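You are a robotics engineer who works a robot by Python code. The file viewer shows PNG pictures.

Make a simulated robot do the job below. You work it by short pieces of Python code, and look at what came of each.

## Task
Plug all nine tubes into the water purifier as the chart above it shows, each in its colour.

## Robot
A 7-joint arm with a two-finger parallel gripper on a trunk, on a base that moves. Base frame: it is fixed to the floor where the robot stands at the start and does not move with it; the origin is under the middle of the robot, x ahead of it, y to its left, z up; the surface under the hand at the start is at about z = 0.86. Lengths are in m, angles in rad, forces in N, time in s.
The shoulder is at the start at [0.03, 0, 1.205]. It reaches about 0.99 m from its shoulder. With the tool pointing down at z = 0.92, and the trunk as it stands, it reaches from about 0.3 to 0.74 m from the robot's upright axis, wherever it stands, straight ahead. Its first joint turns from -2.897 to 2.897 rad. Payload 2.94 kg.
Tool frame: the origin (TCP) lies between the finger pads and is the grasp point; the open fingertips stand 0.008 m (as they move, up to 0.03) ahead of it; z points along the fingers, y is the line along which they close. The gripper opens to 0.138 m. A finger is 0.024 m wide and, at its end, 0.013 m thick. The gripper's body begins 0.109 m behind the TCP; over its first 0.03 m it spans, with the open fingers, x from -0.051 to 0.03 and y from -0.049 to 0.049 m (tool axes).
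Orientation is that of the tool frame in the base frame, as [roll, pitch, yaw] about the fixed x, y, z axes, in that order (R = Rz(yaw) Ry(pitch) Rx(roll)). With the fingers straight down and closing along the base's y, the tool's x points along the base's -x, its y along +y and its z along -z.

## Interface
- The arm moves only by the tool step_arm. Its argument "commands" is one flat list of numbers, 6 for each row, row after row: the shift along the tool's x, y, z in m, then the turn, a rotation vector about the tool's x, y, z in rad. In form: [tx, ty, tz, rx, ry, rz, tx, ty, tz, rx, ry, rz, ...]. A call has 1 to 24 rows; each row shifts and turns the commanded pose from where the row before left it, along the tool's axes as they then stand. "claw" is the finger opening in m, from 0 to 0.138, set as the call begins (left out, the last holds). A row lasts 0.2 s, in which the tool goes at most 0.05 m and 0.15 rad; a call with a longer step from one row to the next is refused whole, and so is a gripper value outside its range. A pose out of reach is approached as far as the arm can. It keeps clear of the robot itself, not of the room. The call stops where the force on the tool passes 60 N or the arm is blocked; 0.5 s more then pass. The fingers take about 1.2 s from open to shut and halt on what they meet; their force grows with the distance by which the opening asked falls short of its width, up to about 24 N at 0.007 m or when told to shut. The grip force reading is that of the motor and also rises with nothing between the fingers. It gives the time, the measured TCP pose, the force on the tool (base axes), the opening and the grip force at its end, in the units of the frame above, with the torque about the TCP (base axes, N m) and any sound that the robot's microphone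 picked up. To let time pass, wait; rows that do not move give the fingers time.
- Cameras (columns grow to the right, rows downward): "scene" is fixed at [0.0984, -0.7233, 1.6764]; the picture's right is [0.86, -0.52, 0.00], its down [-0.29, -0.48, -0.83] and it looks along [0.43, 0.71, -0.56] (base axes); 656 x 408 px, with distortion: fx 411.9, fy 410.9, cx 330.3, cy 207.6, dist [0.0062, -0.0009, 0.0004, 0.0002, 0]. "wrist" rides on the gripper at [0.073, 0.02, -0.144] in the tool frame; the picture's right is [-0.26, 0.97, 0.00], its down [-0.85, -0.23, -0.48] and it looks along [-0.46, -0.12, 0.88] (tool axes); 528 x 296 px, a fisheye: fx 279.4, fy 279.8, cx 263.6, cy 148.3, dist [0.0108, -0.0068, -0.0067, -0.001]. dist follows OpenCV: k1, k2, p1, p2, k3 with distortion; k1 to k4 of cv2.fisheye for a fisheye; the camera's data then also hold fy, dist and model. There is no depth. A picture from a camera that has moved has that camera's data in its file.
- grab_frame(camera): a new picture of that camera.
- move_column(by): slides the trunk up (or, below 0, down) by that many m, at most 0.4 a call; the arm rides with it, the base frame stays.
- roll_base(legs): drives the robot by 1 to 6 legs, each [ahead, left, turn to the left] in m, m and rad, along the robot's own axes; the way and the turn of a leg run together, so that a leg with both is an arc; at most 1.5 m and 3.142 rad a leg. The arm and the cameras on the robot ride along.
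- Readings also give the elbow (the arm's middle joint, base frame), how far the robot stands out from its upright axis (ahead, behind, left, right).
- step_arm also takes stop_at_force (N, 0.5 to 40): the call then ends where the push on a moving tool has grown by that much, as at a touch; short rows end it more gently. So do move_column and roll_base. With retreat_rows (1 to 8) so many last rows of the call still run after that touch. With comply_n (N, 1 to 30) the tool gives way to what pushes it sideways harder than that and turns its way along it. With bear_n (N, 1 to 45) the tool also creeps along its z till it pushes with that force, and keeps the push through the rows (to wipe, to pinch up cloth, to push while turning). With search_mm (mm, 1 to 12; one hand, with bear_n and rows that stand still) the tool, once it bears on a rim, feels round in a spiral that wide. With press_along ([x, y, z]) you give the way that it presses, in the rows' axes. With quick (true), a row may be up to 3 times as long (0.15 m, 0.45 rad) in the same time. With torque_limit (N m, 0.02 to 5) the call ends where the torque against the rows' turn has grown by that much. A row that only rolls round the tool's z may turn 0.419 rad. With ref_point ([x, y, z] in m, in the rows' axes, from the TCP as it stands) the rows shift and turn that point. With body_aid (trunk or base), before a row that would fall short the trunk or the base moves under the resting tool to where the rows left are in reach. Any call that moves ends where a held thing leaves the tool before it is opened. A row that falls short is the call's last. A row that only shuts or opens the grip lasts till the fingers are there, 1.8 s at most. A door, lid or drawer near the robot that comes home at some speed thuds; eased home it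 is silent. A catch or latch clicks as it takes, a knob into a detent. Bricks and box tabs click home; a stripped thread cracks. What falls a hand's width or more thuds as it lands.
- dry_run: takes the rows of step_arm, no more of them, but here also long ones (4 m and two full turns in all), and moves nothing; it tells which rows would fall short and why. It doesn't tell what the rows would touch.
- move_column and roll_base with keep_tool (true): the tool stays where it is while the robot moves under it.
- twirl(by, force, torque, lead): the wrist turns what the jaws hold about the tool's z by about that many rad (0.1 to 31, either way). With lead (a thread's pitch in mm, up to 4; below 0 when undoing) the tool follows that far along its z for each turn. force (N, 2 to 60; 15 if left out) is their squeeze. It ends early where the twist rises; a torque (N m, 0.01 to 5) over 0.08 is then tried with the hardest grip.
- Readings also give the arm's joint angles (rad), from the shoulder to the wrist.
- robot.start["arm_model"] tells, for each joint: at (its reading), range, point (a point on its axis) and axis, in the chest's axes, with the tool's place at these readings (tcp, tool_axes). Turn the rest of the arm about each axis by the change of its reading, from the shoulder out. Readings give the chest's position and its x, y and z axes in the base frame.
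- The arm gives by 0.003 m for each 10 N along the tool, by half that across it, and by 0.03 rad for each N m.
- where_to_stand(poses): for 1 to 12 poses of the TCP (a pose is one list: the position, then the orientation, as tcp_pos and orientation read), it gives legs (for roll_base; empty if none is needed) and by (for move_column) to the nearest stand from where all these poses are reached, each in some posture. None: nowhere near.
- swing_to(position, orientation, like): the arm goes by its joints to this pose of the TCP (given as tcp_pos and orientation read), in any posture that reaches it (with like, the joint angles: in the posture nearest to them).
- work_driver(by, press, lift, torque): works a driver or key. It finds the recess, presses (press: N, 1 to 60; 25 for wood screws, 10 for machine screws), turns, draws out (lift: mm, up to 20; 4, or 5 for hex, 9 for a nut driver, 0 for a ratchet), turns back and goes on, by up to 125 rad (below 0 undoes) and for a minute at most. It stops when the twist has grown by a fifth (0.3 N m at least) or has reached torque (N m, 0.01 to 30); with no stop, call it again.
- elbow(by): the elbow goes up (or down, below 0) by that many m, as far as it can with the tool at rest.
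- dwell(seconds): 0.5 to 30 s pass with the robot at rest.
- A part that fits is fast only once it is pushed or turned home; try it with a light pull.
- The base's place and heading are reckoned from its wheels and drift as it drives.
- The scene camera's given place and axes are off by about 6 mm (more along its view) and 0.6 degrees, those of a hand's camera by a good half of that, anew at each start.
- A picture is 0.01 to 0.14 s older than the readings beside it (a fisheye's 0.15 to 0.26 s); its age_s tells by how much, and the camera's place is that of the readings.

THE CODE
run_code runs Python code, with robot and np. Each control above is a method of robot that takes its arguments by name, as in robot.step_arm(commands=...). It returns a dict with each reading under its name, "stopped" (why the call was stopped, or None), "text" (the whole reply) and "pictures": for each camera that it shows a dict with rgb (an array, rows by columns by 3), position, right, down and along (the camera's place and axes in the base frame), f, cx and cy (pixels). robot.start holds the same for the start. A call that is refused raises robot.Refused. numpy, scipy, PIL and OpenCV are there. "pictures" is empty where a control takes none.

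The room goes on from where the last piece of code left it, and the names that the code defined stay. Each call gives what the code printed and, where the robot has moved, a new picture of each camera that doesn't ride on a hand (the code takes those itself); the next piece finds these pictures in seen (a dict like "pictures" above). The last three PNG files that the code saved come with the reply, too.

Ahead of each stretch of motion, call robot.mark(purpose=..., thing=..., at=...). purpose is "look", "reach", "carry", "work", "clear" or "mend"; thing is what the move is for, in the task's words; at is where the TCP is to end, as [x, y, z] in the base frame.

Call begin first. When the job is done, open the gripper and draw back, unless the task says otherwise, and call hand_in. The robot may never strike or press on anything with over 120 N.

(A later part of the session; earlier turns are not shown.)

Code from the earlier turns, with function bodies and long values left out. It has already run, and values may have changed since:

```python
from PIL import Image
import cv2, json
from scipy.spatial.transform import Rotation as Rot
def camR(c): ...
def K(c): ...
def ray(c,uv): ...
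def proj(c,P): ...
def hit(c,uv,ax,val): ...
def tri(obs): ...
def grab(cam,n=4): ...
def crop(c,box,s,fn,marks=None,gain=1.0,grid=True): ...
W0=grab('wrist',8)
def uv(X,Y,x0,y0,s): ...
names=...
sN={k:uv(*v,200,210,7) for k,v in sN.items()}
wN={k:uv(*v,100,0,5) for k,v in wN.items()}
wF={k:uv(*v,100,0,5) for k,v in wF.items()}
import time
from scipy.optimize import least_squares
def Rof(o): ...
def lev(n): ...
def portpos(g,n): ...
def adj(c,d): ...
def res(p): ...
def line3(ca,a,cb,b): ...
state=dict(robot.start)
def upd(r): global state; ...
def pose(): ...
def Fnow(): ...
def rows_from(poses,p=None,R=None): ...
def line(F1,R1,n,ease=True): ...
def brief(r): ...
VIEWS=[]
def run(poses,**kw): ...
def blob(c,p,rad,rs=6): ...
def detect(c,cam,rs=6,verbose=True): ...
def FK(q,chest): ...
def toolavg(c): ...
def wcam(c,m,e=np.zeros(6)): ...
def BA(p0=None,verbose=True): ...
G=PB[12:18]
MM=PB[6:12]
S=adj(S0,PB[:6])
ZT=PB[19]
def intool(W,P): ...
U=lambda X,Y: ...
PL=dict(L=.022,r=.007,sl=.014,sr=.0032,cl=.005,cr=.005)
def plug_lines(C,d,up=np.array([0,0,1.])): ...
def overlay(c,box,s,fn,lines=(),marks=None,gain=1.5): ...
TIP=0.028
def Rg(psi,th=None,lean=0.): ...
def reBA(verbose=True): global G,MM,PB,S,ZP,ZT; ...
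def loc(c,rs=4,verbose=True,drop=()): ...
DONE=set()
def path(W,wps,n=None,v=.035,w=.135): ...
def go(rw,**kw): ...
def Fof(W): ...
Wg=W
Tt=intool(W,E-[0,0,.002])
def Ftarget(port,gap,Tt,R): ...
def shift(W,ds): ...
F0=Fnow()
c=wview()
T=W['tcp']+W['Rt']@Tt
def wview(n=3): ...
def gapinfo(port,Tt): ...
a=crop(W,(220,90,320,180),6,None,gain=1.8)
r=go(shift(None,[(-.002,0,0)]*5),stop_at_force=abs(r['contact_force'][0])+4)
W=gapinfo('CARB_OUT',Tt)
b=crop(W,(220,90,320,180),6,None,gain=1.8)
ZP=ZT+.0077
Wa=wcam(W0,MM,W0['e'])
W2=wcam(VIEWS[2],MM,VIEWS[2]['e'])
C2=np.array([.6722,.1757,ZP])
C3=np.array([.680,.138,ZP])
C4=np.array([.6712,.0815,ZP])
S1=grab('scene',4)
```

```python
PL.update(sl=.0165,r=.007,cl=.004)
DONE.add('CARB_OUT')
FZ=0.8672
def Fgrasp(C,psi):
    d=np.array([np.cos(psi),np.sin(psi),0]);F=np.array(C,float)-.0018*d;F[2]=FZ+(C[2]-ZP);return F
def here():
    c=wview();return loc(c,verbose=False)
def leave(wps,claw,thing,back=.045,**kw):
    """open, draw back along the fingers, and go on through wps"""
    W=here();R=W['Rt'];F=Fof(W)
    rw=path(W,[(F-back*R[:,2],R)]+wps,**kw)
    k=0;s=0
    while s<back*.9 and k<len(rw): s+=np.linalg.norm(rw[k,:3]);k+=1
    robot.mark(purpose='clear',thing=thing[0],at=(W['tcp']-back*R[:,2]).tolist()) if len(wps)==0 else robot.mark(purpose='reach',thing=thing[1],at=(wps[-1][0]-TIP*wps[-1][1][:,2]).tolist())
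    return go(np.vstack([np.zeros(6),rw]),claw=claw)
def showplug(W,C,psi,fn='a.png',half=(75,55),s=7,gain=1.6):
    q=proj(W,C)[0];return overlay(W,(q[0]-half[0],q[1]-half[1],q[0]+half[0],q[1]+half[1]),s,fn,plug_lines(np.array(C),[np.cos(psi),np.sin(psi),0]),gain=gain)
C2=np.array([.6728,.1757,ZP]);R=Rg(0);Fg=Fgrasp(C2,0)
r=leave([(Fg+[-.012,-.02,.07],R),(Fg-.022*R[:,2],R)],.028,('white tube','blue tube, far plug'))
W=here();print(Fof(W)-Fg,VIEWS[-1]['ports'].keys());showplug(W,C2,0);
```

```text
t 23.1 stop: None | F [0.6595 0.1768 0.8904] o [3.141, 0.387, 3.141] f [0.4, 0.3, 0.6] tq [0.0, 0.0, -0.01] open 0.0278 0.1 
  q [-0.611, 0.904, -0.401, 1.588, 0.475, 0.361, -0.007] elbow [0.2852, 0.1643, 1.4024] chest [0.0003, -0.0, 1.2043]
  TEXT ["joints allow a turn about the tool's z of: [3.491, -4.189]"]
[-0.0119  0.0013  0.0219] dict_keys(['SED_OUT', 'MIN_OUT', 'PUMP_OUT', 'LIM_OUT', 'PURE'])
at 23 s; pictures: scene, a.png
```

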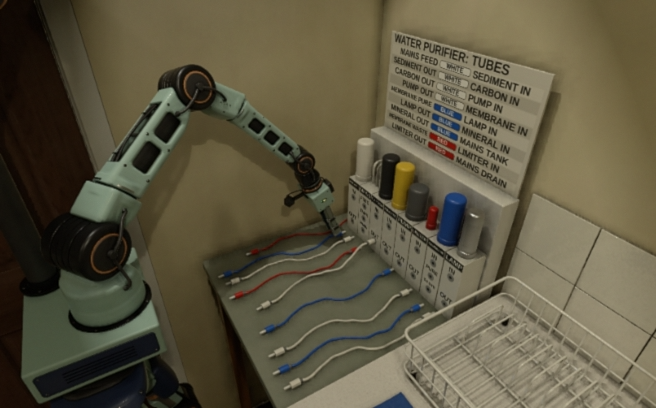

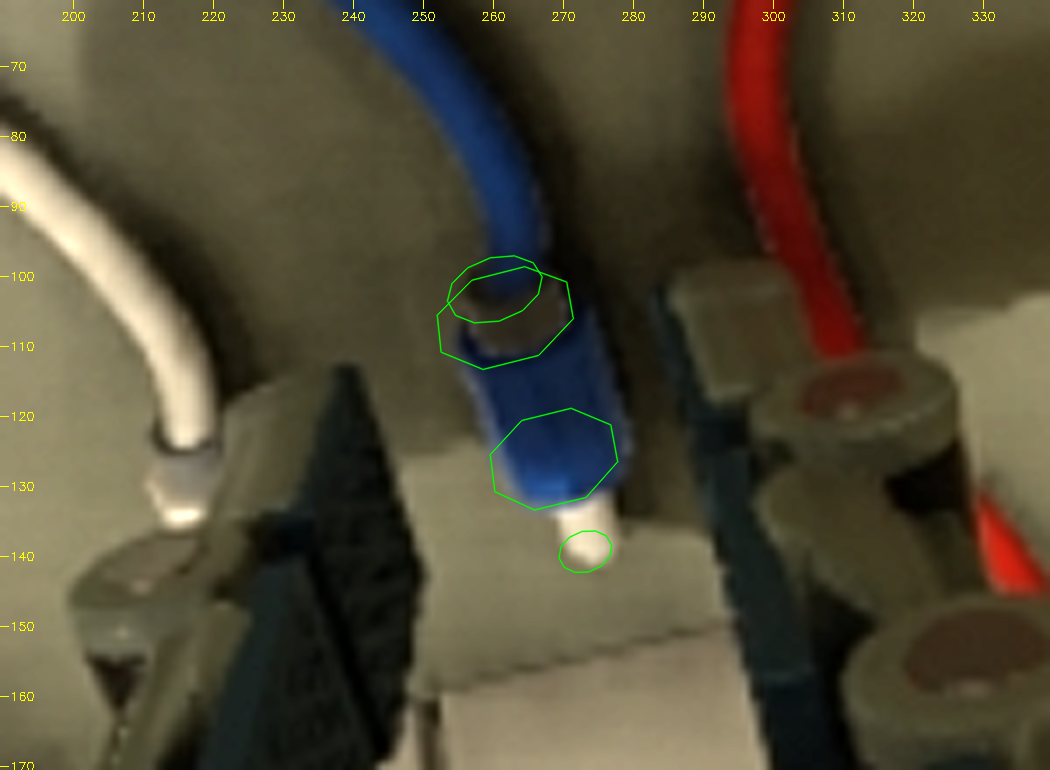

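```python
def grip(W,C,psi,lean=0.,dz=0.):
    global Wg,Cg
    Fg=Fgrasp(C,psi)+[0,0,dz];R=Rg(psi,lean=lean)
    r=go(path(W,[(Fg,R)],v=.009),stop_at_force=5)
    r=upd(robot.step_arm(commands=[0]*6,claw=0.0))
    Wg=here();Cg=np.array(C);print('gripped',r['opening'],r['contact_force'],'F-Fg',Fof(Wg)-Fg,len(VIEWS[-1]['ports']))
    return .0125<r['opening']<.0175
def handcrop(W,marks=None,gain=1.8): return crop(W,(236,92,300,172),9,None,gain=gain,marks=marks)
C2=np.array([.6728,.1765,ZP])
ok=grip(W,C2,0);R=Rg(0)
if ok:
    robot.mark(purpose='carry',thing='blue tube to MINERAL OUT',at=[.68,-.002,.923])
    r=go(path(Wg,[((.655,.178,.93),R),((.60,.178,1.03),R),((.52,.176,1.15),R),((.45,.17,1.26),R)]))
    Wt=here();Image.fromarray(np.hstack([handcrop(Wg),handcrop(Wt)])).save('a.png')
    crop(Wt,(0,0,528,296),2,'b.png',gain=1.3)
```

```text
t 24.7 stop: None | F [0.6728 0.176  0.8683] o [3.135, 0.376, 3.14] f [-0.2, 0.4, -0.8] tq [-0.05, 0.0, -0.01] open 0.0278 0.1 
  q [-0.571, 0.969, -0.377, 1.515, 0.48, 0.368, -0.016] elbow [0.3035, 0.157, 1.3845] chest [0.0005, -0.0, 1.2042]
  TEXT ["joints allow a turn about the tool's z of: [3.491, -4.189]"]
gripped 0.0147 [-0.2, -0.7, 0.8] F-Fg [ 0.0013 -0.0002  0.0009] 4
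t 29.0 stop: None | F [0.4493 0.1694 1.2593] o [-3.138, 0.384, -3.139] f [0.7, 0.4, 0.5] tq [-0.03, 0.0, 0.0] open 0.0147 23.6 
  q [-1.37, -0.136, -0.777, 1.848, -0.347, 1.086, 0.696] elbow [0.0488, -0.0301, 1.5634] chest [0.0006, 0.0001, 1.204]
  TEXT ["joints allow a turn about the tool's z of: [2.269, -4.363]"]
at 31 s; pictures: scene, a.png, b.png
```

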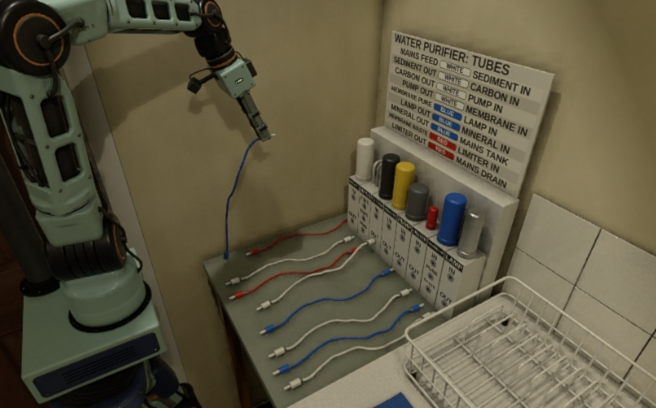

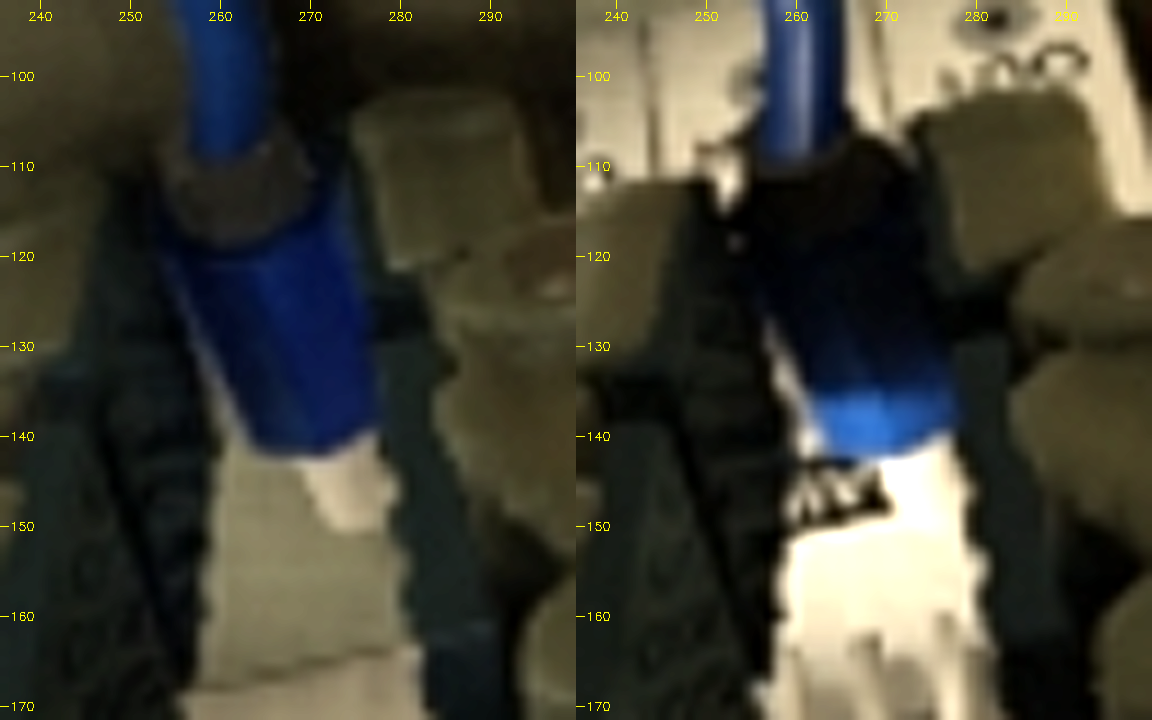

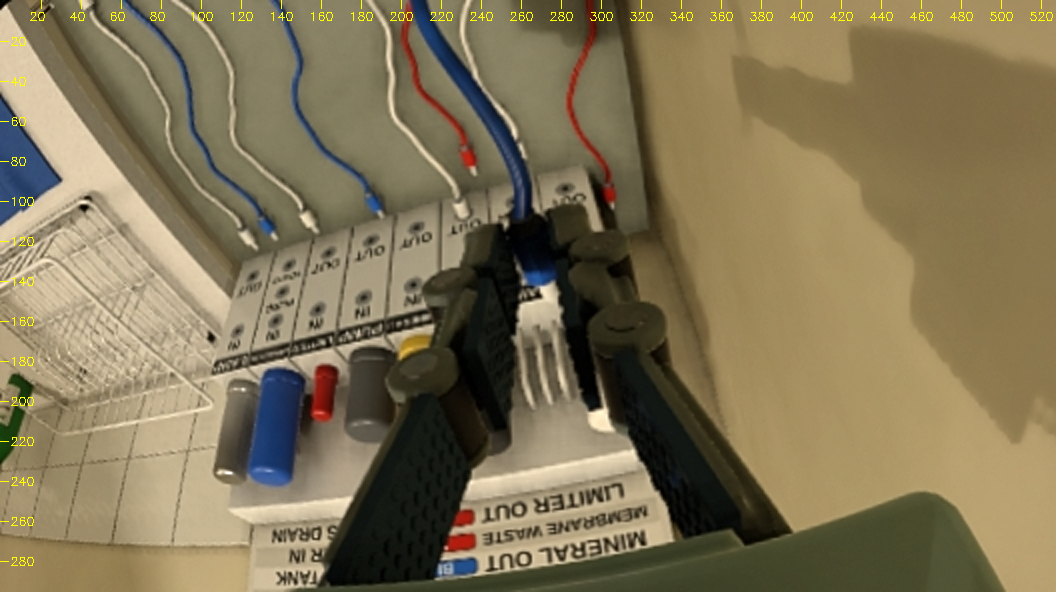

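```python
def bluetip():
    c=robot.grab_frame(camera='scene')['pictures']['scene'];im=c['rgb'].astype(int)[200:290,190:270]
    m=(im[...,2]-im[...,0]>25);ys,xs=np.nonzero(m);k=ys>=ys.max()-6
    return np.array([xs[k].mean()+190,ys[k].mean()+200])
for i in range(6):
    q=bluetip();print(q,hit(S,q,1,.17)[0]);time.sleep(.15)
S1=grab('scene',1);crop(S1,(190,110,400,340),4,'a.png',gain=1.3);
```

```text
[232.2857 255.    ] [0.3267 0.17   0.9343]
[232.1667 255.1667] [0.3263 0.17   0.9339]
[232.2 255.5] [0.3262 0.17   0.9327]
[232.1538 255.    ] [0.3263 0.17   0.9345]
[232.1538 255.    ] [0.3263 0.17   0.9345]
[232.1538 255.    ] [0.3263 0.17   0.9345]
at 33 s; pictures: a.png
```

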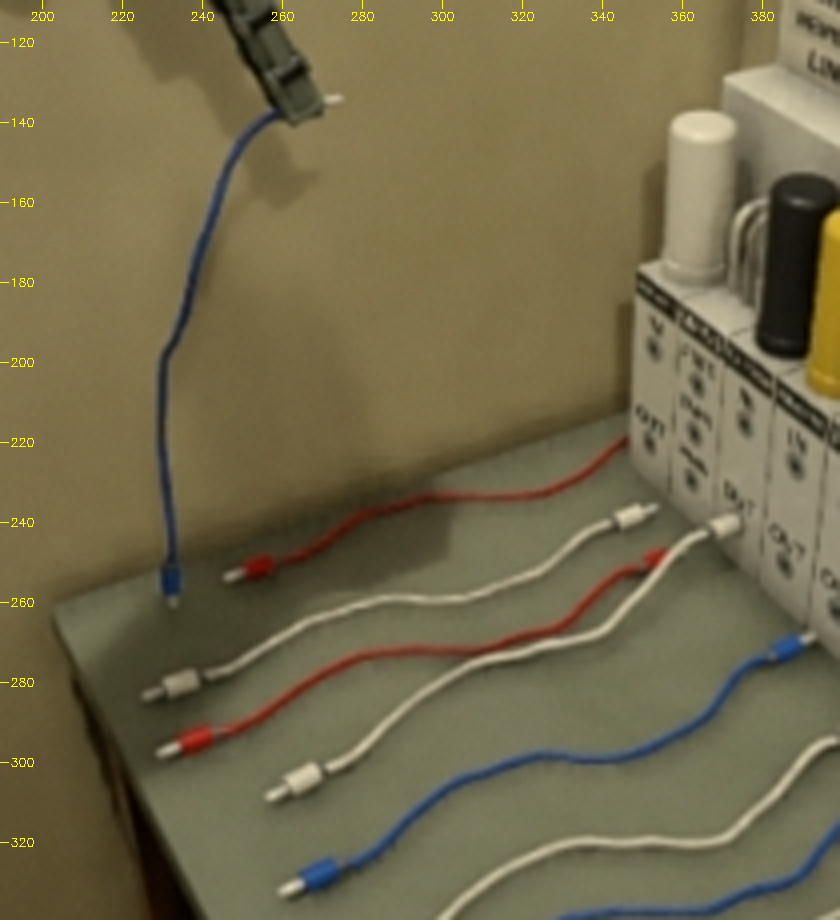

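```python
def tipfrom(Wg,px,z=None):
    z=Cg[2] if z is None else z
    T=intool(Wg,hit(Wg,[px],2,z+.002)[0]-[0,0,.002]);print('Tt',T);T[1]=0;return T
Tt=tipfrom(Wg,(274.7,150.6))
def preview(port,Tt,fn='a.png',ref=True):
    W=here();T=W['tcp']+W['Rt']@Tt;P=portpos(G,port);print('tip-port',T-P,len(VIEWS[-1]['ports']),'ports; tool dev',Rot.from_matrix(W['Rt']@Rg(0).T).as_rotvec())
    ims=[handcrop(W,proj(W,[T,P]))]
    if ref: ims=[handcrop(Wg,proj(Wg,Wg['tcp']+Wg['Rt']@Tt))]+ims
    Image.fromarray(cv2.resize(np.hstack(ims),None,fx=.8,fy=.8,interpolation=cv2.INTER_AREA)).save(fn);return W
Ft=Ftarget('MIN_OUT',.007,Tt,R)
r=go(path(None,[((.455,.048,1.245),R)],n=7))
r=go(path(None,[((.475,.048,1.205),R),((.555,.042,1.135),R),((.63,.02,1.04),R),((.68,0,.945),R),(Ft,R)],v=.03))
W=preview('MIN_OUT',Tt)
def scene(box=(200,170,470,408),s=4,fn='b.png'):
    global S1
    S1=grab('scene',3);crop(S1,box,s,fn,gain=1.3)
scene()
```

```text
Tt [-0.0269  0.0001  0.0348]
t 35.0 stop: None | F [0.4554 0.0473 1.2443] o [-3.14, 0.384, -3.138] f [0.1, 0.7, -0.7] tq [-0.01, -0.01, 0.0] open 0.0147 24.1 
  q [-1.3, -0.353, -0.895, 1.979, -0.482, 1.059, 0.555] elbow [0.0291, -0.1075, 1.5487] chest [0.0006, 0.0001, 1.2042]
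  TEXT ["joints allow a turn about the tool's z of: [2.618, -4.189]"]
t 38.9 stop: None | F [0.6967 0.0009 0.8983] o [3.141, 0.387, -3.141] f [0.8, -0.6, -0.6] tq [0.03, -0.03, -0.03] open 0.0147 24.1 
  q [-0.386, 0.946, -0.569, 1.559, 0.974, 0.497, -0.705] elbow [0.3235, 0.0972, 1.393] chest [0.0004, -0.0, 1.2047]
  TEXT ["joints allow a turn about the tool's z of: [3.84, -3.84]"]
tip-port [-0.0059  0.0022 -0.0006] 11 ports; tool dev [-0.0017 -0.0019 -0.0002]
at 39 s; pictures: scene, a.png, b.png
```

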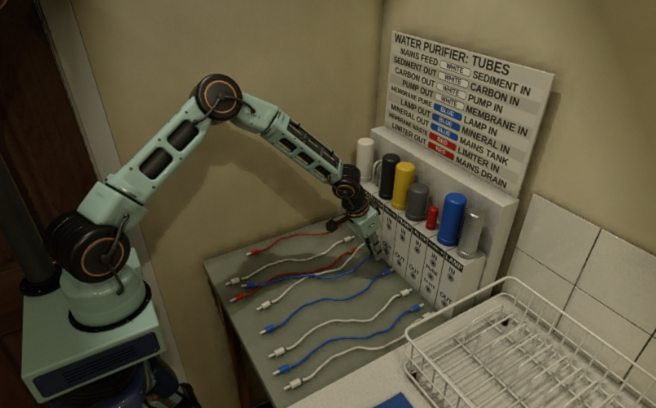

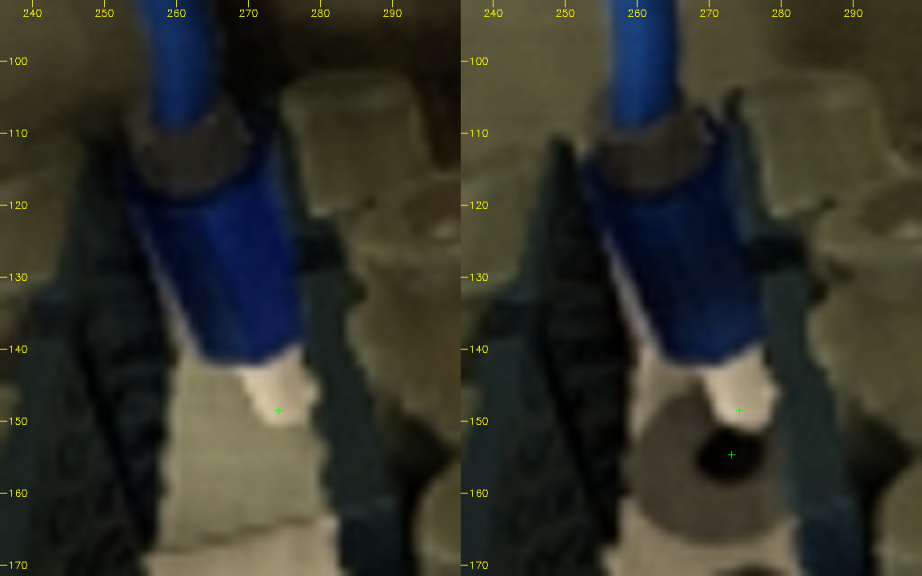

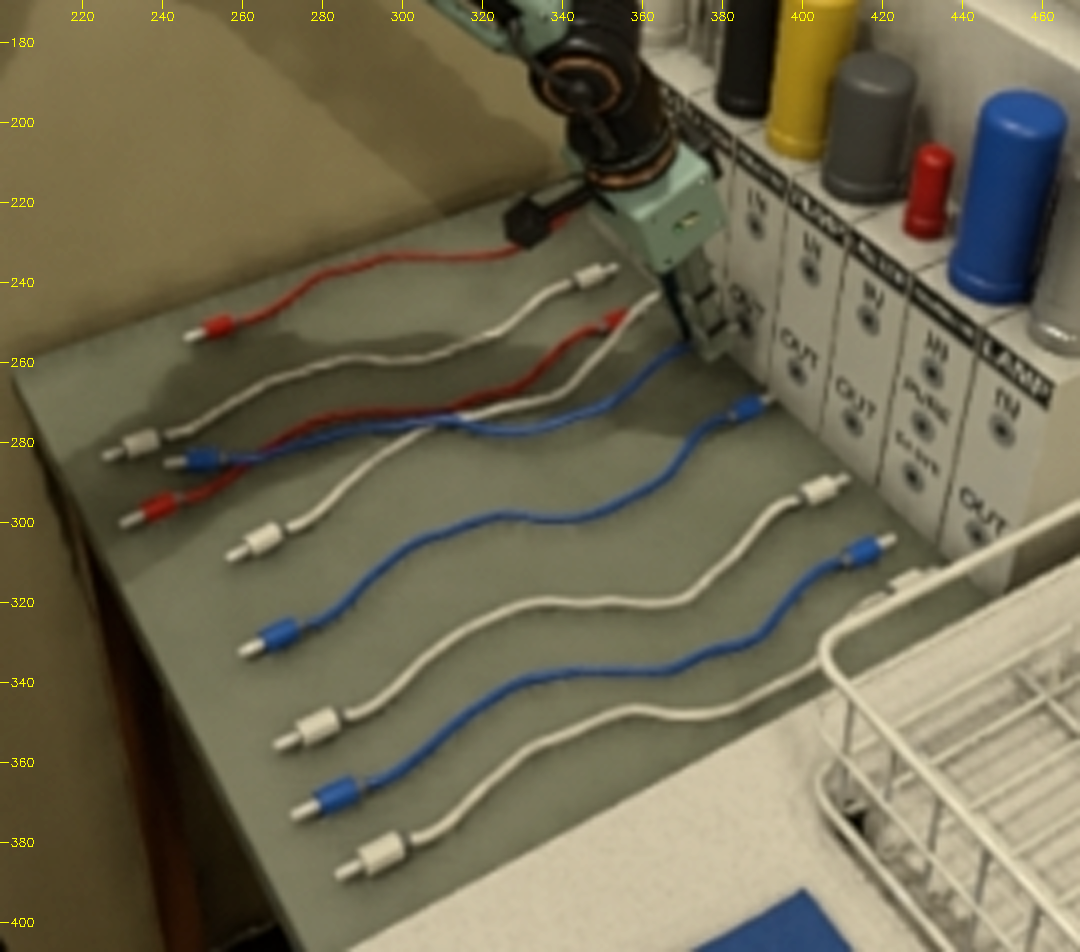

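```python
ZB=-.0004
def tiperr(W,port,Tt): return W['tcp']+W['Rt']@Tt-portpos(G,port)-[0,0,ZB]
def insert(W,port,Tt,thing):
    robot.mark(purpose='work',thing=thing,at=(portpos(G,port)+[.0165,0,0]-Rg(0)@Tt).tolist())
    e=tiperr(W,port,Tt)
    for it in range(2):
        if np.hypot(e[1],e[2])<.0009: break
        adv=max(0,min(.003,-e[0]-.003));d=np.array([adv,-e[1],-e[2]])
        upd(robot.step_arm(commands=shift(W,[d*.6,d*.4]).ravel().tolist()));W=here();e=tiperr(W,port,Tt);print('centred',e)
    L=-e[0]+.007
    r=upd(robot.step_arm(commands=shift(W,[(L/4,-e[1],-e[2])]+[(L/4,0,0)]*3).ravel().tolist(),stop_at_force=11))
    W=here();e=tiperr(W,port,Tt);print('entered',e,r['contact_force'],r['stopped'],[l for l in r['text'].split('\n') if 'heard' in l])
    if e[0]<.002: return W,False
    return home(W,port,Tt)
def home(W,port,Tt):
    e=tiperr(W,port,Tt);L=.0165-e[0]+.010+state['contact_force'][0]*.0005;n=int(np.ceil(L/.004))
    r=upd(robot.step_arm(commands=shift(W,[(L/n,0,0)]*n).ravel().tolist(),stop_at_force=max(8,24+state['contact_force'][0])))
    W=here();e=tiperr(W,port,Tt);h=[l for l in r['text'].split('\n') if 'heard' in l];print('pushed',e,r['contact_force'],r['stopped'],h)
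    return W,(e[0]>.015)
W,ok=insert(W,'MIN_OUT',Tt,'blue tube into MINERAL OUT')
Image.fromarray(handcrop(W)).save('a.png')
```

```text
centred [-0.0038  0.0009  0.0002]
centred [-0.0023 -0.0011  0.0001]
entered [ 0.0031 -0.0008 -0.0012] [-6.8, 1.4, -0.2] None []
pushed [ 0.0156 -0.0005 -0.001 ] [-21.8, 2.0, 3.8] None ['heard: snap']
at 43 s; pictures: scene, a.png
```

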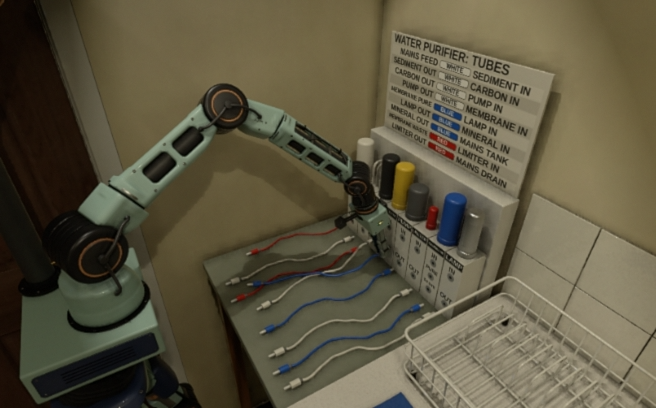

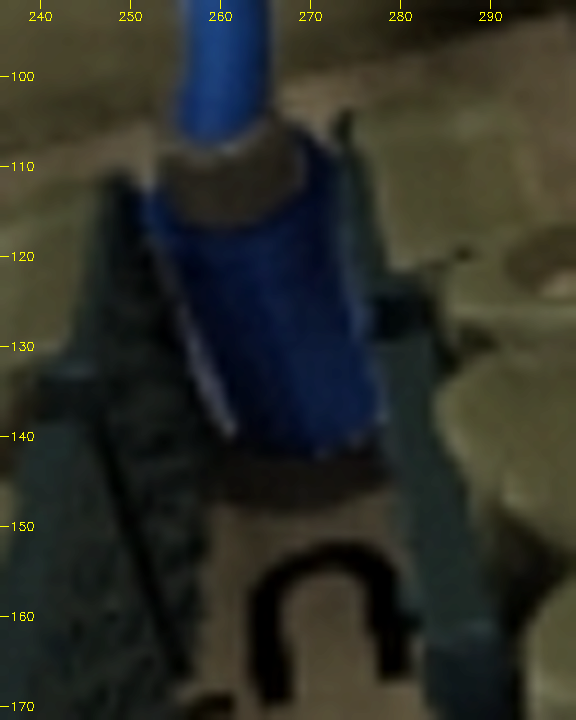

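```python
print(Fof(W),state['wrist_torque'])
c=grab('wrist',8);W['rgb']=c['rgb']
def seated(n): return plug_lines(portpos(G,n)-[.011,0,0],[1,0,0])[:2]
overlay(W,(235,85,375,175),9,'a.png',seated('CARB_OUT')+seated('MIN_OUT'),gain=2.2)
crop(W,(235,85,375,175),9,'b.png',gain=2.2);
```

```text
[ 0.7179 -0.0017  0.8975] [0.05, 0.41, 0.03]
at 43 s; pictures: a.png, b.png
```

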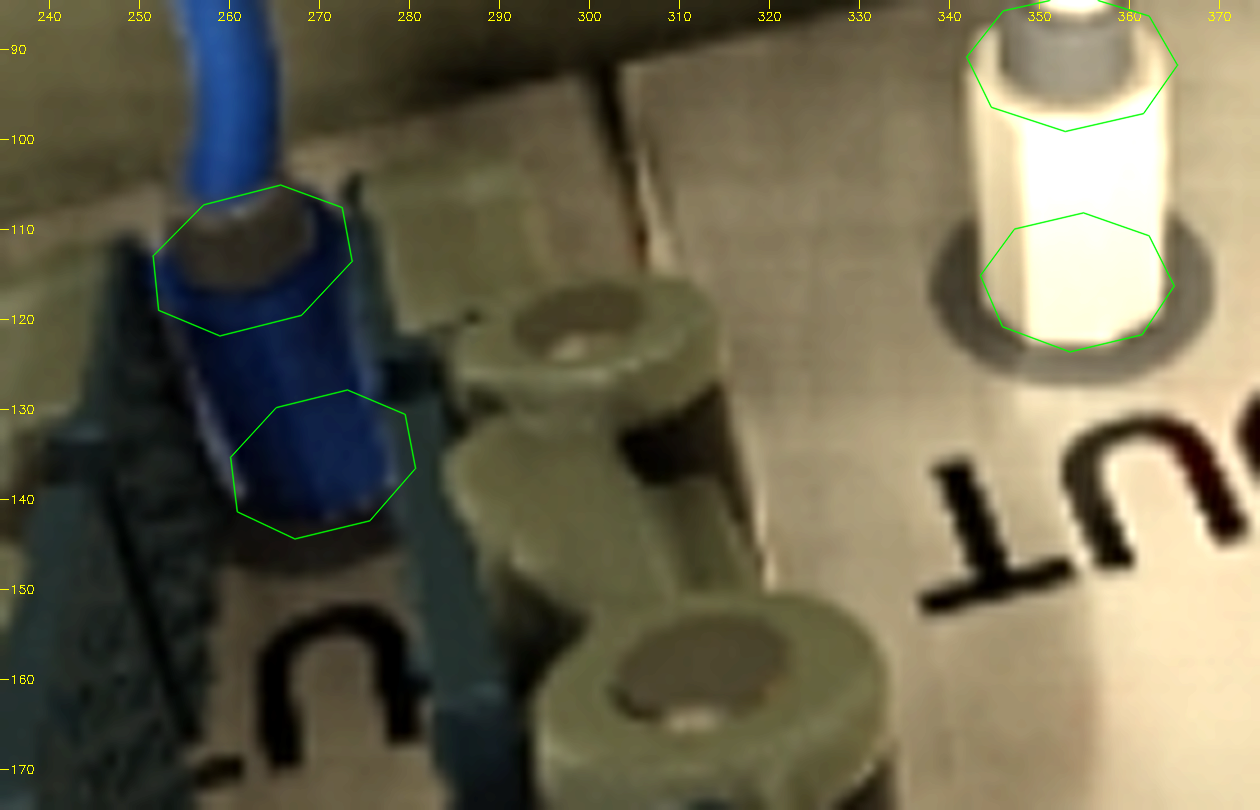

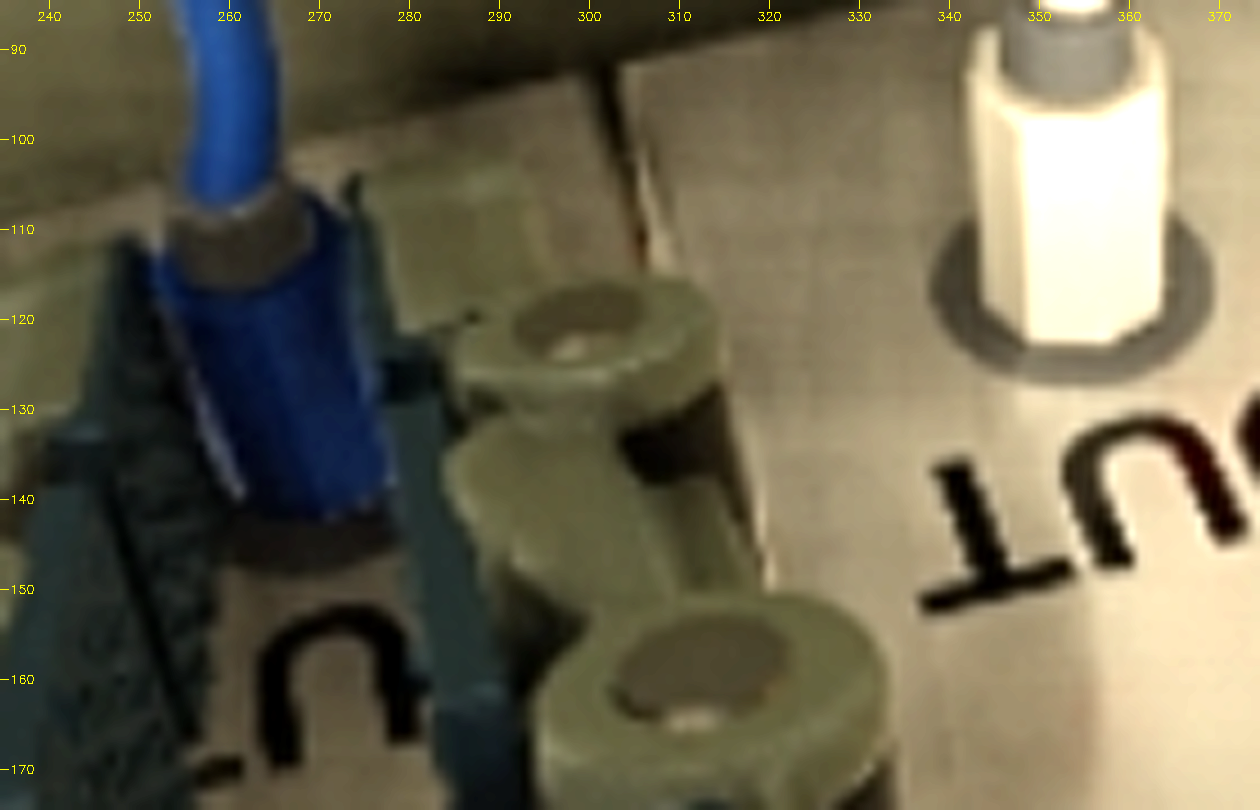

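```python
robot.mark(purpose='mend',thing='blue tube into MINERAL OUT',at=(W['tcp']-[.002,0,0]).tolist())
r=upd(robot.step_arm(commands=np.vstack([np.zeros(6),shift(W,[(-.008,0,0),(-.008,0,0.0003)])]).ravel().tolist(),claw=.020))
r=upd(robot.step_arm(commands=[0]*6,claw=0.0));W=here();print(Fof(W),r['opening'],r['contact_force']);a=handcrop(W,gain=2.2)
r=upd(robot.step_arm(commands=shift(W,[(.004,0,0)]*3).ravel().tolist(),stop_at_force=22));brief(r)
W=here();print(Fof(W));Image.fromarray(np.hstack([a,handcrop(W,gain=2.2)])).save('a.png')
```

```text
[ 0.7133 -0.002   0.8974] 0.0152 [-0.1, 0.2, 1.5]
t 47.1 stop: None | F [ 0.7157 -0.0009  0.8971] o [3.136, 0.368, 3.14] f [-15.2, -0.2, 1.1] tq [0.0, 0.34, 0.03] open 0.0152 23.9 
  q [-0.363, 1.011, -0.59, 1.431, 0.923, 0.581, -0.625] elbow [0.339, 0.0967, 1.3717] chest [-0.0018, 0.0006, 1.2047]
  TEXT ["joints allow a turn about the tool's z of: [3.665, -3.665]"]
[ 0.7158 -0.0016  0.8964]
at 47 s; pictures: scene, a.png
```

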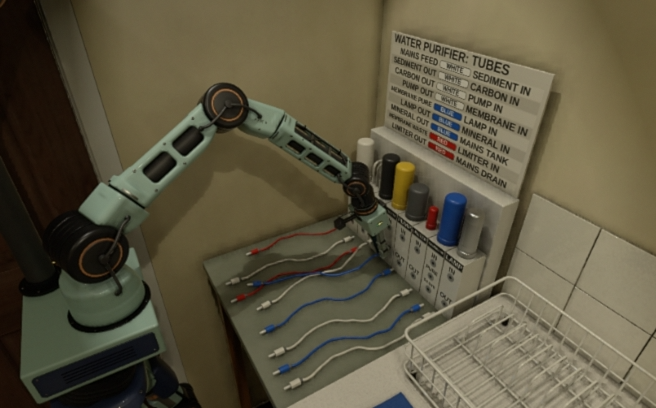

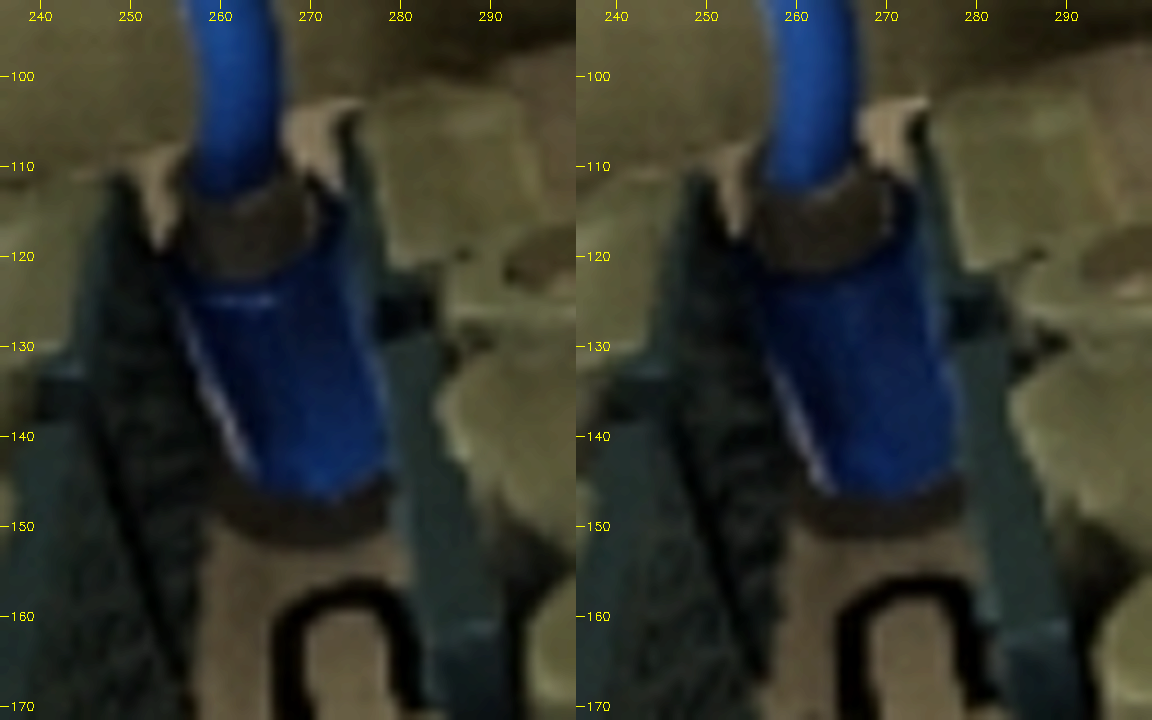

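```python
DONE.add('MIN_OUT')
def Fgrasp(C,psi):
    d=np.array([np.cos(psi),np.sin(psi),0]);F=np.array(C,float)-.004*d;F[2]=FZ+(C[2]-ZP);return F
def leave(wps,claw,thing,back=.045,**kw):
    W=here();R=W['Rt'];F=Fof(W)
    relief=shift(W,[(min(0,state['contact_force'][0]/1750),0,0)])
    rw=path(W,[(F-back*R[:,2],R)]+wps,**kw)
    if len(wps)==0: robot.mark(purpose='clear',thing=thing,at=(W['tcp']-back*R[:,2]).tolist())
    else: robot.mark(purpose='reach',thing=thing,at=(wps[-1][0]-TIP*wps[-1][1][:,2]).tolist())
    return go(np.vstack([relief,np.zeros(6),rw]),claw=claw)
def brief(r):
    ex=[l for l in r['text'].split('\n') if l.startswith('heard')]
    print('t',r['t'],'stop:',r['stopped'],'| F',Fnow(),'f',r['contact_force'],'open',r['opening'],'q',r['joint angles'],'elbow',r['elbow'],ex)
C3=np.array([.6808,.1378,ZP]);R=Rg(0);Fg=Fgrasp(C3,0)
r=leave([(Fg+[-.008,-.03,.075],R),(Fg-.022*R[:,2],R)],.032,'white tube, far plug')
W=here();print(Fof(W)-Fg,len(VIEWS[-1]['ports']));showplug(W,C3,0,s=5);
```

```text
t 49.5 stop: None | F [0.6678 0.137  0.8893] f [0.1, -1.2, 0.8] open 0.032 q [-0.672, 0.953, -0.597, 1.616, 0.92, 0.414, -0.421] elbow [0.2841, 0.1791, 1.3908] []
[-0.0082 -0.0003  0.022 ] 5
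at 49 s; pictures: scene, a.png
```

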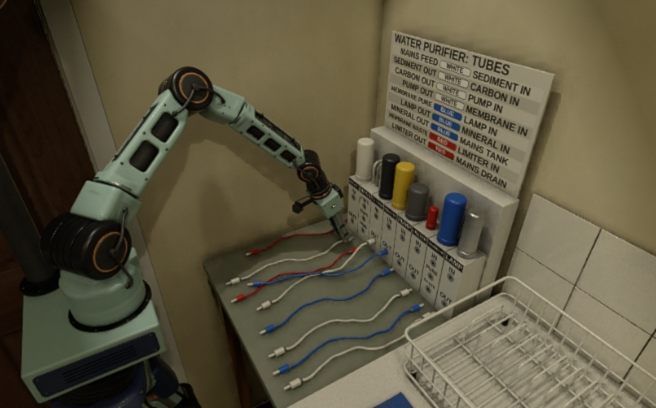

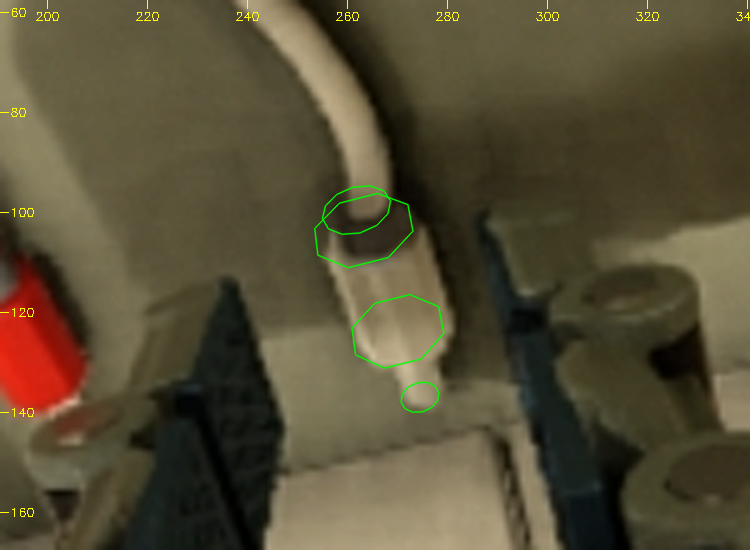

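```python
r=upd(robot.elbow(by=.02));brief(r)
W=here();C3=np.array([.6808,.1384,ZP])
def nomTt(Wg,Cg,psi):
    d=np.array([np.cos(psi),np.sin(psi),0]);T=intool(Wg,Cg+d*.0268);T[1]=0;return T
ok=grip(W,C3,0)
if ok:
    Tt=nomTt(Wg,Cg,0);Ft=Ftarget('SED_OUT',.007,Tt,R)
    robot.mark(purpose='carry',thing='white tube to SEDIMENT OUT',at=(Ft-TIP*R[:,2]).tolist())
    r=go(path(Wg,[(Fof(Wg)+[.001,.01,.024],R),(Ft,R)],v=.015))
    W=preview('SED_OUT',Tt);print(Tt)
```

```text
t 50.4 stop: None | F [0.6683 0.1382 0.8895] f [0.0, -0.6, -0.4] open 0.032 q [-0.543, 0.897, -0.405, 1.614, 0.588, 0.332, -0.183] elbow [0.2974, 0.1412, 1.4075] []
t 52.1 stop: None | F [0.6774 0.1391 0.8662] f [-1.5, -0.3, 0.4] open 0.032 q [-0.527, 0.963, -0.394, 1.552, 0.592, 0.34, -0.176] elbow [0.309, 0.1456, 1.3813] []
gripped 0.0147 [-0.5, 0.9, 0.5] F-Fg [ 0.0004  0.0001 -0.0018] 5
t 54.5 stop: None | F [0.6919 0.1793 0.8967] f [0.3, 0.3, -0.5] open 0.0147 q [-0.618, 0.977, -0.476, 1.436, 0.555, 0.476, -0.051] elbow [0.2944, 0.1696, 1.3821] []
tip-port [-0.0073  0.0008  0.0004] 2 ports; tool dev [ 0.0023  0.0049 -0.0034]
[-0.0305  0.      0.0337]
at 54 s; pictures: scene, a.png
```

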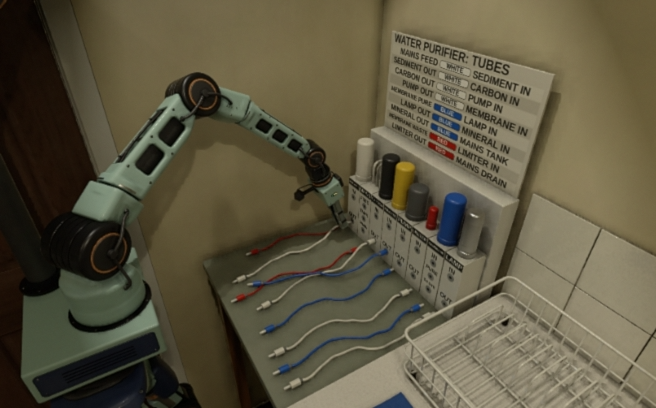

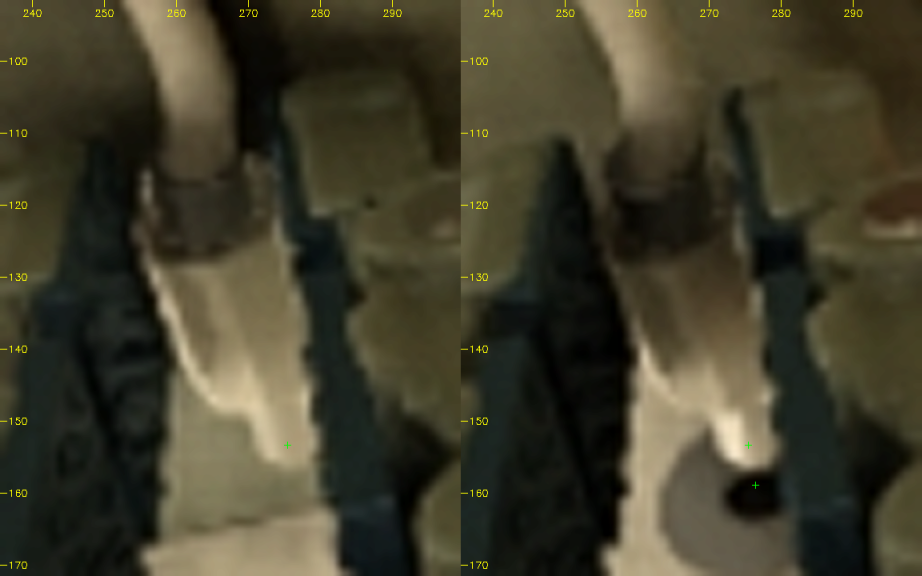

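```python
from scipy.ndimage import map_coordinates
RR=.011;RH=.0036
def edges(c,W,span=.003):
    g=c['rgb'].astype(float);gr=g.mean(2);obs=[];ss=np.linspace(-span,span,25);an=np.arange(32)*2*np.pi/32
    dirs=np.c_[np.zeros(32),np.cos(an),np.sin(an)]
    for n in names:
        P=portpos(G,n)
        if (P-W['position'])@W['along']<.05: continue
        for kind,R0 in((0,RR),(1,RH)):
            if kind==1 and n in DONE: continue
            pts=P+dirs[:,None,:]*(R0+ss)[None,:,None];q=proj(W,pts.reshape(-1,3)).reshape(32,25,2)
            for k in range(32):
                u=q[k]
                if u.min()<2 or u[:,0].max()>525 or u[:,1].max()>293 or np.linalg.norm(u[0]-u[-1])<4: continue
                I=map_coordinates(gr,[u[:,1],u[:,0]],order=1);a,b=I[:4].mean(),I[-4:].mean()
                if b<22: continue
                if kind==0 and not(.42<a/b<.75): continue
                if kind==1 and not(a/b<.35): continue
                if I[:5].std()>.07*(b-a)+.7 or I[-5:].std()>.07*(b-a)+.7: continue
                ci=g[int(round(u[1,1])),int(round(u[1,0]))]+1;co=g[int(round(u[-2,1])),int(round(u[-2,0]))]+1
                if not(1.0<co[0]/co[2]<1.9) or co[1]>co[0]: continue
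                if kind==0 and not(.72<(ci[0]/ci[2])/(co[0]/co[2])<1.05 and ci[1]<ci[0]+1): continue
                j=np.nonzero((I[:-1]<(a+b)/2)&(I[1:]>=(a+b)/2))[0]
                if len(j)!=1: continue
                j=j[0];t=((a+b)/2-I[j])/(I[j+1]-I[j]);obs.append((n,kind,u[j]+t*(u[j+1]-u[j])))
    return obs
def ringres(W,obs):
    H=hit(W,[o[2] for o in obs],0,G[0]);P=np.array([portpos(G,o[0]) for o in obs]);H=hit(W,[o[2] for o in obs],0,P[:,0])
    return np.linalg.norm(H-P,axis=1)-np.array([RH if o[1] else RR for o in obs]),np.linalg.norm(P-W['position'],axis=1)
def loc2(c,verbose=False):
    W=loc(c,verbose=False);e=c['e'].copy();d=c['ports'];ns=list(d);P=[portpos(G,n) for n in ns];Q=np.array([d[n] for n in ns]);obs=[]
    if W['along'][0]>.3:
        for it in range(2):
            obs=edges(c,W)
            if len(obs)<8: break
            def f(e):
                Wx=wcam(c,MM,e);rr,ds=ringres(Wx,obs)
                return np.r_[((proj(Wx,P)-Q)/.2).ravel() if ns else [],rr/(ds*.0016),e[:3]/.0007,e[3:]/.002]
            e=least_squares(f,e,x_scale=1e-3,loss='soft_l1').x;W=wcam(c,MM,e)
    c['e']=e;c['obs']=obs;W['nobs']=(len(ns),len(obs));return W
for i in(1,5,-1):
    c=VIEWS[i];e0=c['e'].copy();pp=dict(c['ports']);Wx=loc2(c);rr,ds=ringres(Wx,c['obs']);k=np.array([o[1] for o in c['obs']])
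    print(i,Wx['nobs'],e0,c['e'],np.median(rr[k==0]),rr[k==0].std(),np.median(rr[k==1]),rr[k==1].std())
    if i>0: c['ports']=pp
crop(Wx,(60,90,330,296),4,'a.png',marks=[o[2] for o in c['obs']],gain=1.5);
```

```text
1 (13, 725) [-0.0004  0.0007  0.0005 -0.0005 -0.0001  0.0003] [-0.0006  0.0008  0.0006 -0.0005  0.0004 -0.0002] -2.693775214331756e-06 0.000136801080489611 -6.690933180521067e-05 0.0001327337331159418
5 (10, 670) [ 0.0007  0.0008  0.0001 -0.0003 -0.0007  0.0004] [ 0.0006  0.0008 -0.     -0.0004 -0.0016  0.0001] -2.2973994501190517e-05 0.00017694545584525897 2.473089367369466e-05 0.00014916597680455972
-1 (2, 244) [-0.0002  0.0006  0.0002  0.0009 -0.     -0.0038] [-0.0009  0.0003 -0.0007 -0.0007 -0.001  -0.0014] -4.1726848770773026e-05 0.00018763371851662213 3.241335781603268e-05 0.00017624475266621995
at 54 s; pictures: a.png
```

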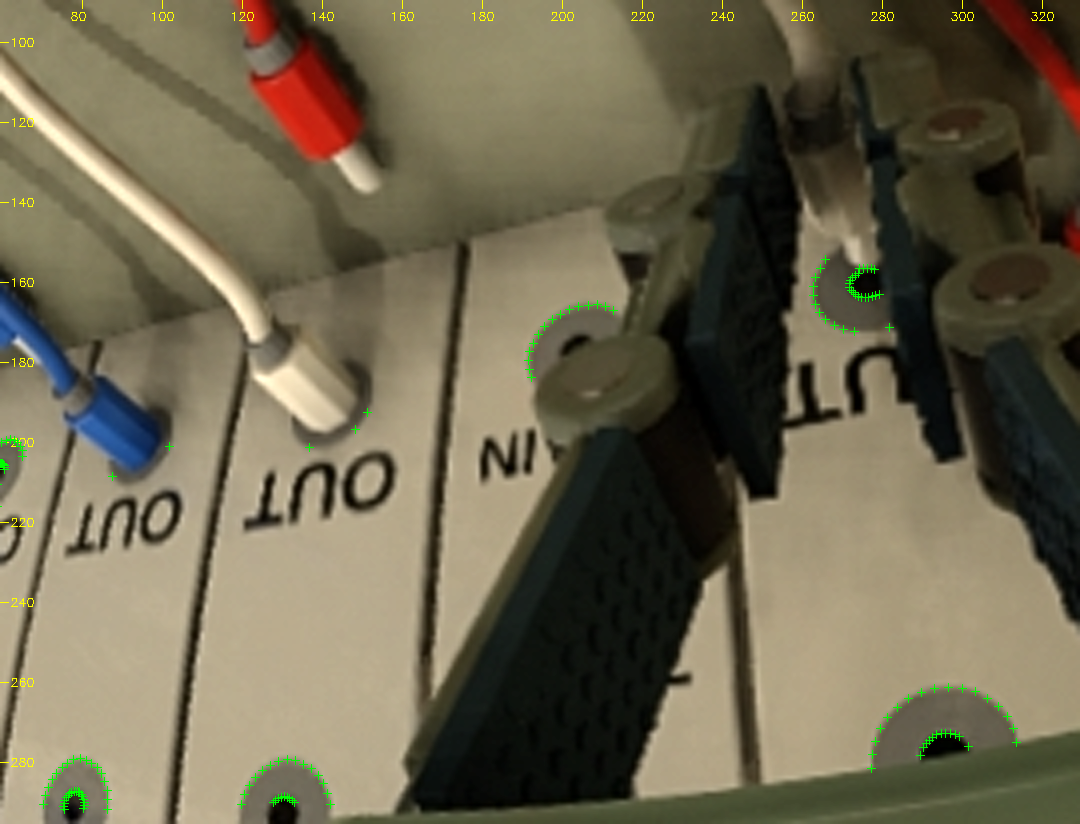

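```python
def here():
    c=wview();W=loc2(c);W['view']=c;return W
Wg=loc2(VIEWS[-2]);print(Wg['nobs'],Fof(Wg))
Tt=tipfrom(Wg,(276.0,156.5));W=loc2(VIEWS[-1]);print(tiperr(W,'SED_OUT',Tt))
def home(W,port,Tt):
    e=tiperr(W,port,Tt);f0=state['contact_force'][0];L=.0165-e[0]+.0115+f0/1750;n=int(np.ceil(L/.004))
    r=upd(robot.step_arm(commands=shift(W,[(L/n,0,0)]*n).ravel().tolist(),stop_at_force=max(8,25+f0)))
    W=here();e=tiperr(W,port,Tt);h=[l for l in r['text'].split('\n') if 'heard' in l];print('pushed',e,'F',Fof(W),r['contact_force'],r['stopped'],h)
    return W,(e[0]>.015 and len(h)>0)
def seatview(W,port,fn='a.png'):
    im=overlay(W,(240,100,300,168),8,fn,seated(port)[1:],gain=2.2);return im
W,ok=insert(W,'SED_OUT',Tt,'white tube into SEDIMENT OUT');seatview(W,'SED_OUT');
```

```text
(5, 236) [0.6772 0.1385 0.8653]
Tt [-0.0316 -0.0001  0.034 ]
[-0.0068  0.0006  0.0001]
entered [ 0.0048 -0.0002  0.0006] [-2.7, 0.2, 0.9] None []
pushed [ 0.0169 -0.0003 -0.001 ] F [0.715  0.1788 0.8953] [-18.1, -1.9, -0.1] None ['heard: snap']
at 57 s; pictures: scene, a.png
```

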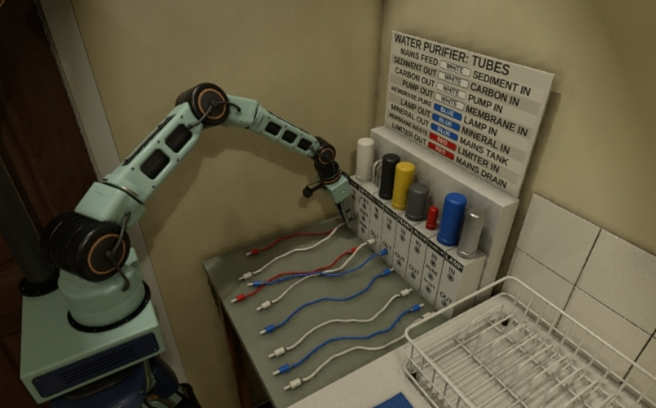

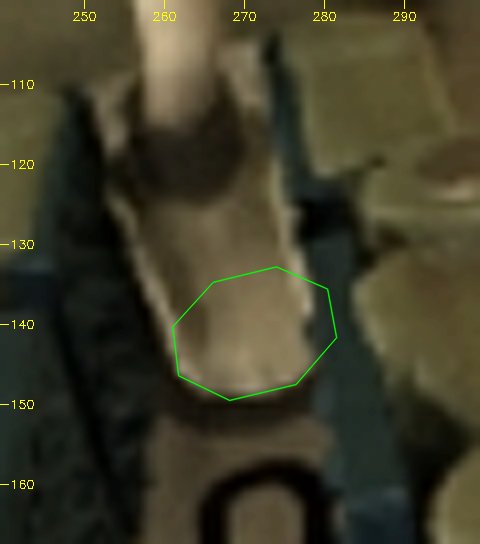

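```python
DONE.add('SED_OUT')
C4=np.array([.6712,.0815,ZP]);Fg=Fgrasp(C4,0)
r=leave([(Fg+[-.014,.02,.075],R),(Fg-.022*R[:,2]+[0,.002,0],R)],.028,'red tube, far plug')
W=here();print(Fof(W)-Fg,W['nobs']);showplug(W,C4,0,s=5,half=(100,80));scene((210,210,400,330),6)
```

```text
t 59.6 stop: None | F [0.6605 0.0833 0.8855] f [-0.4, 0.7, 0.3] open 0.0281 q [-0.382, 0.846, -0.3, 1.695, 0.56, 0.26, -0.293] elbow [0.3029, 0.0982, 1.4204] []
[-0.0053  0.0015  0.0183] (4, 206)
at 60 s; pictures: scene, a.png, b.png
```

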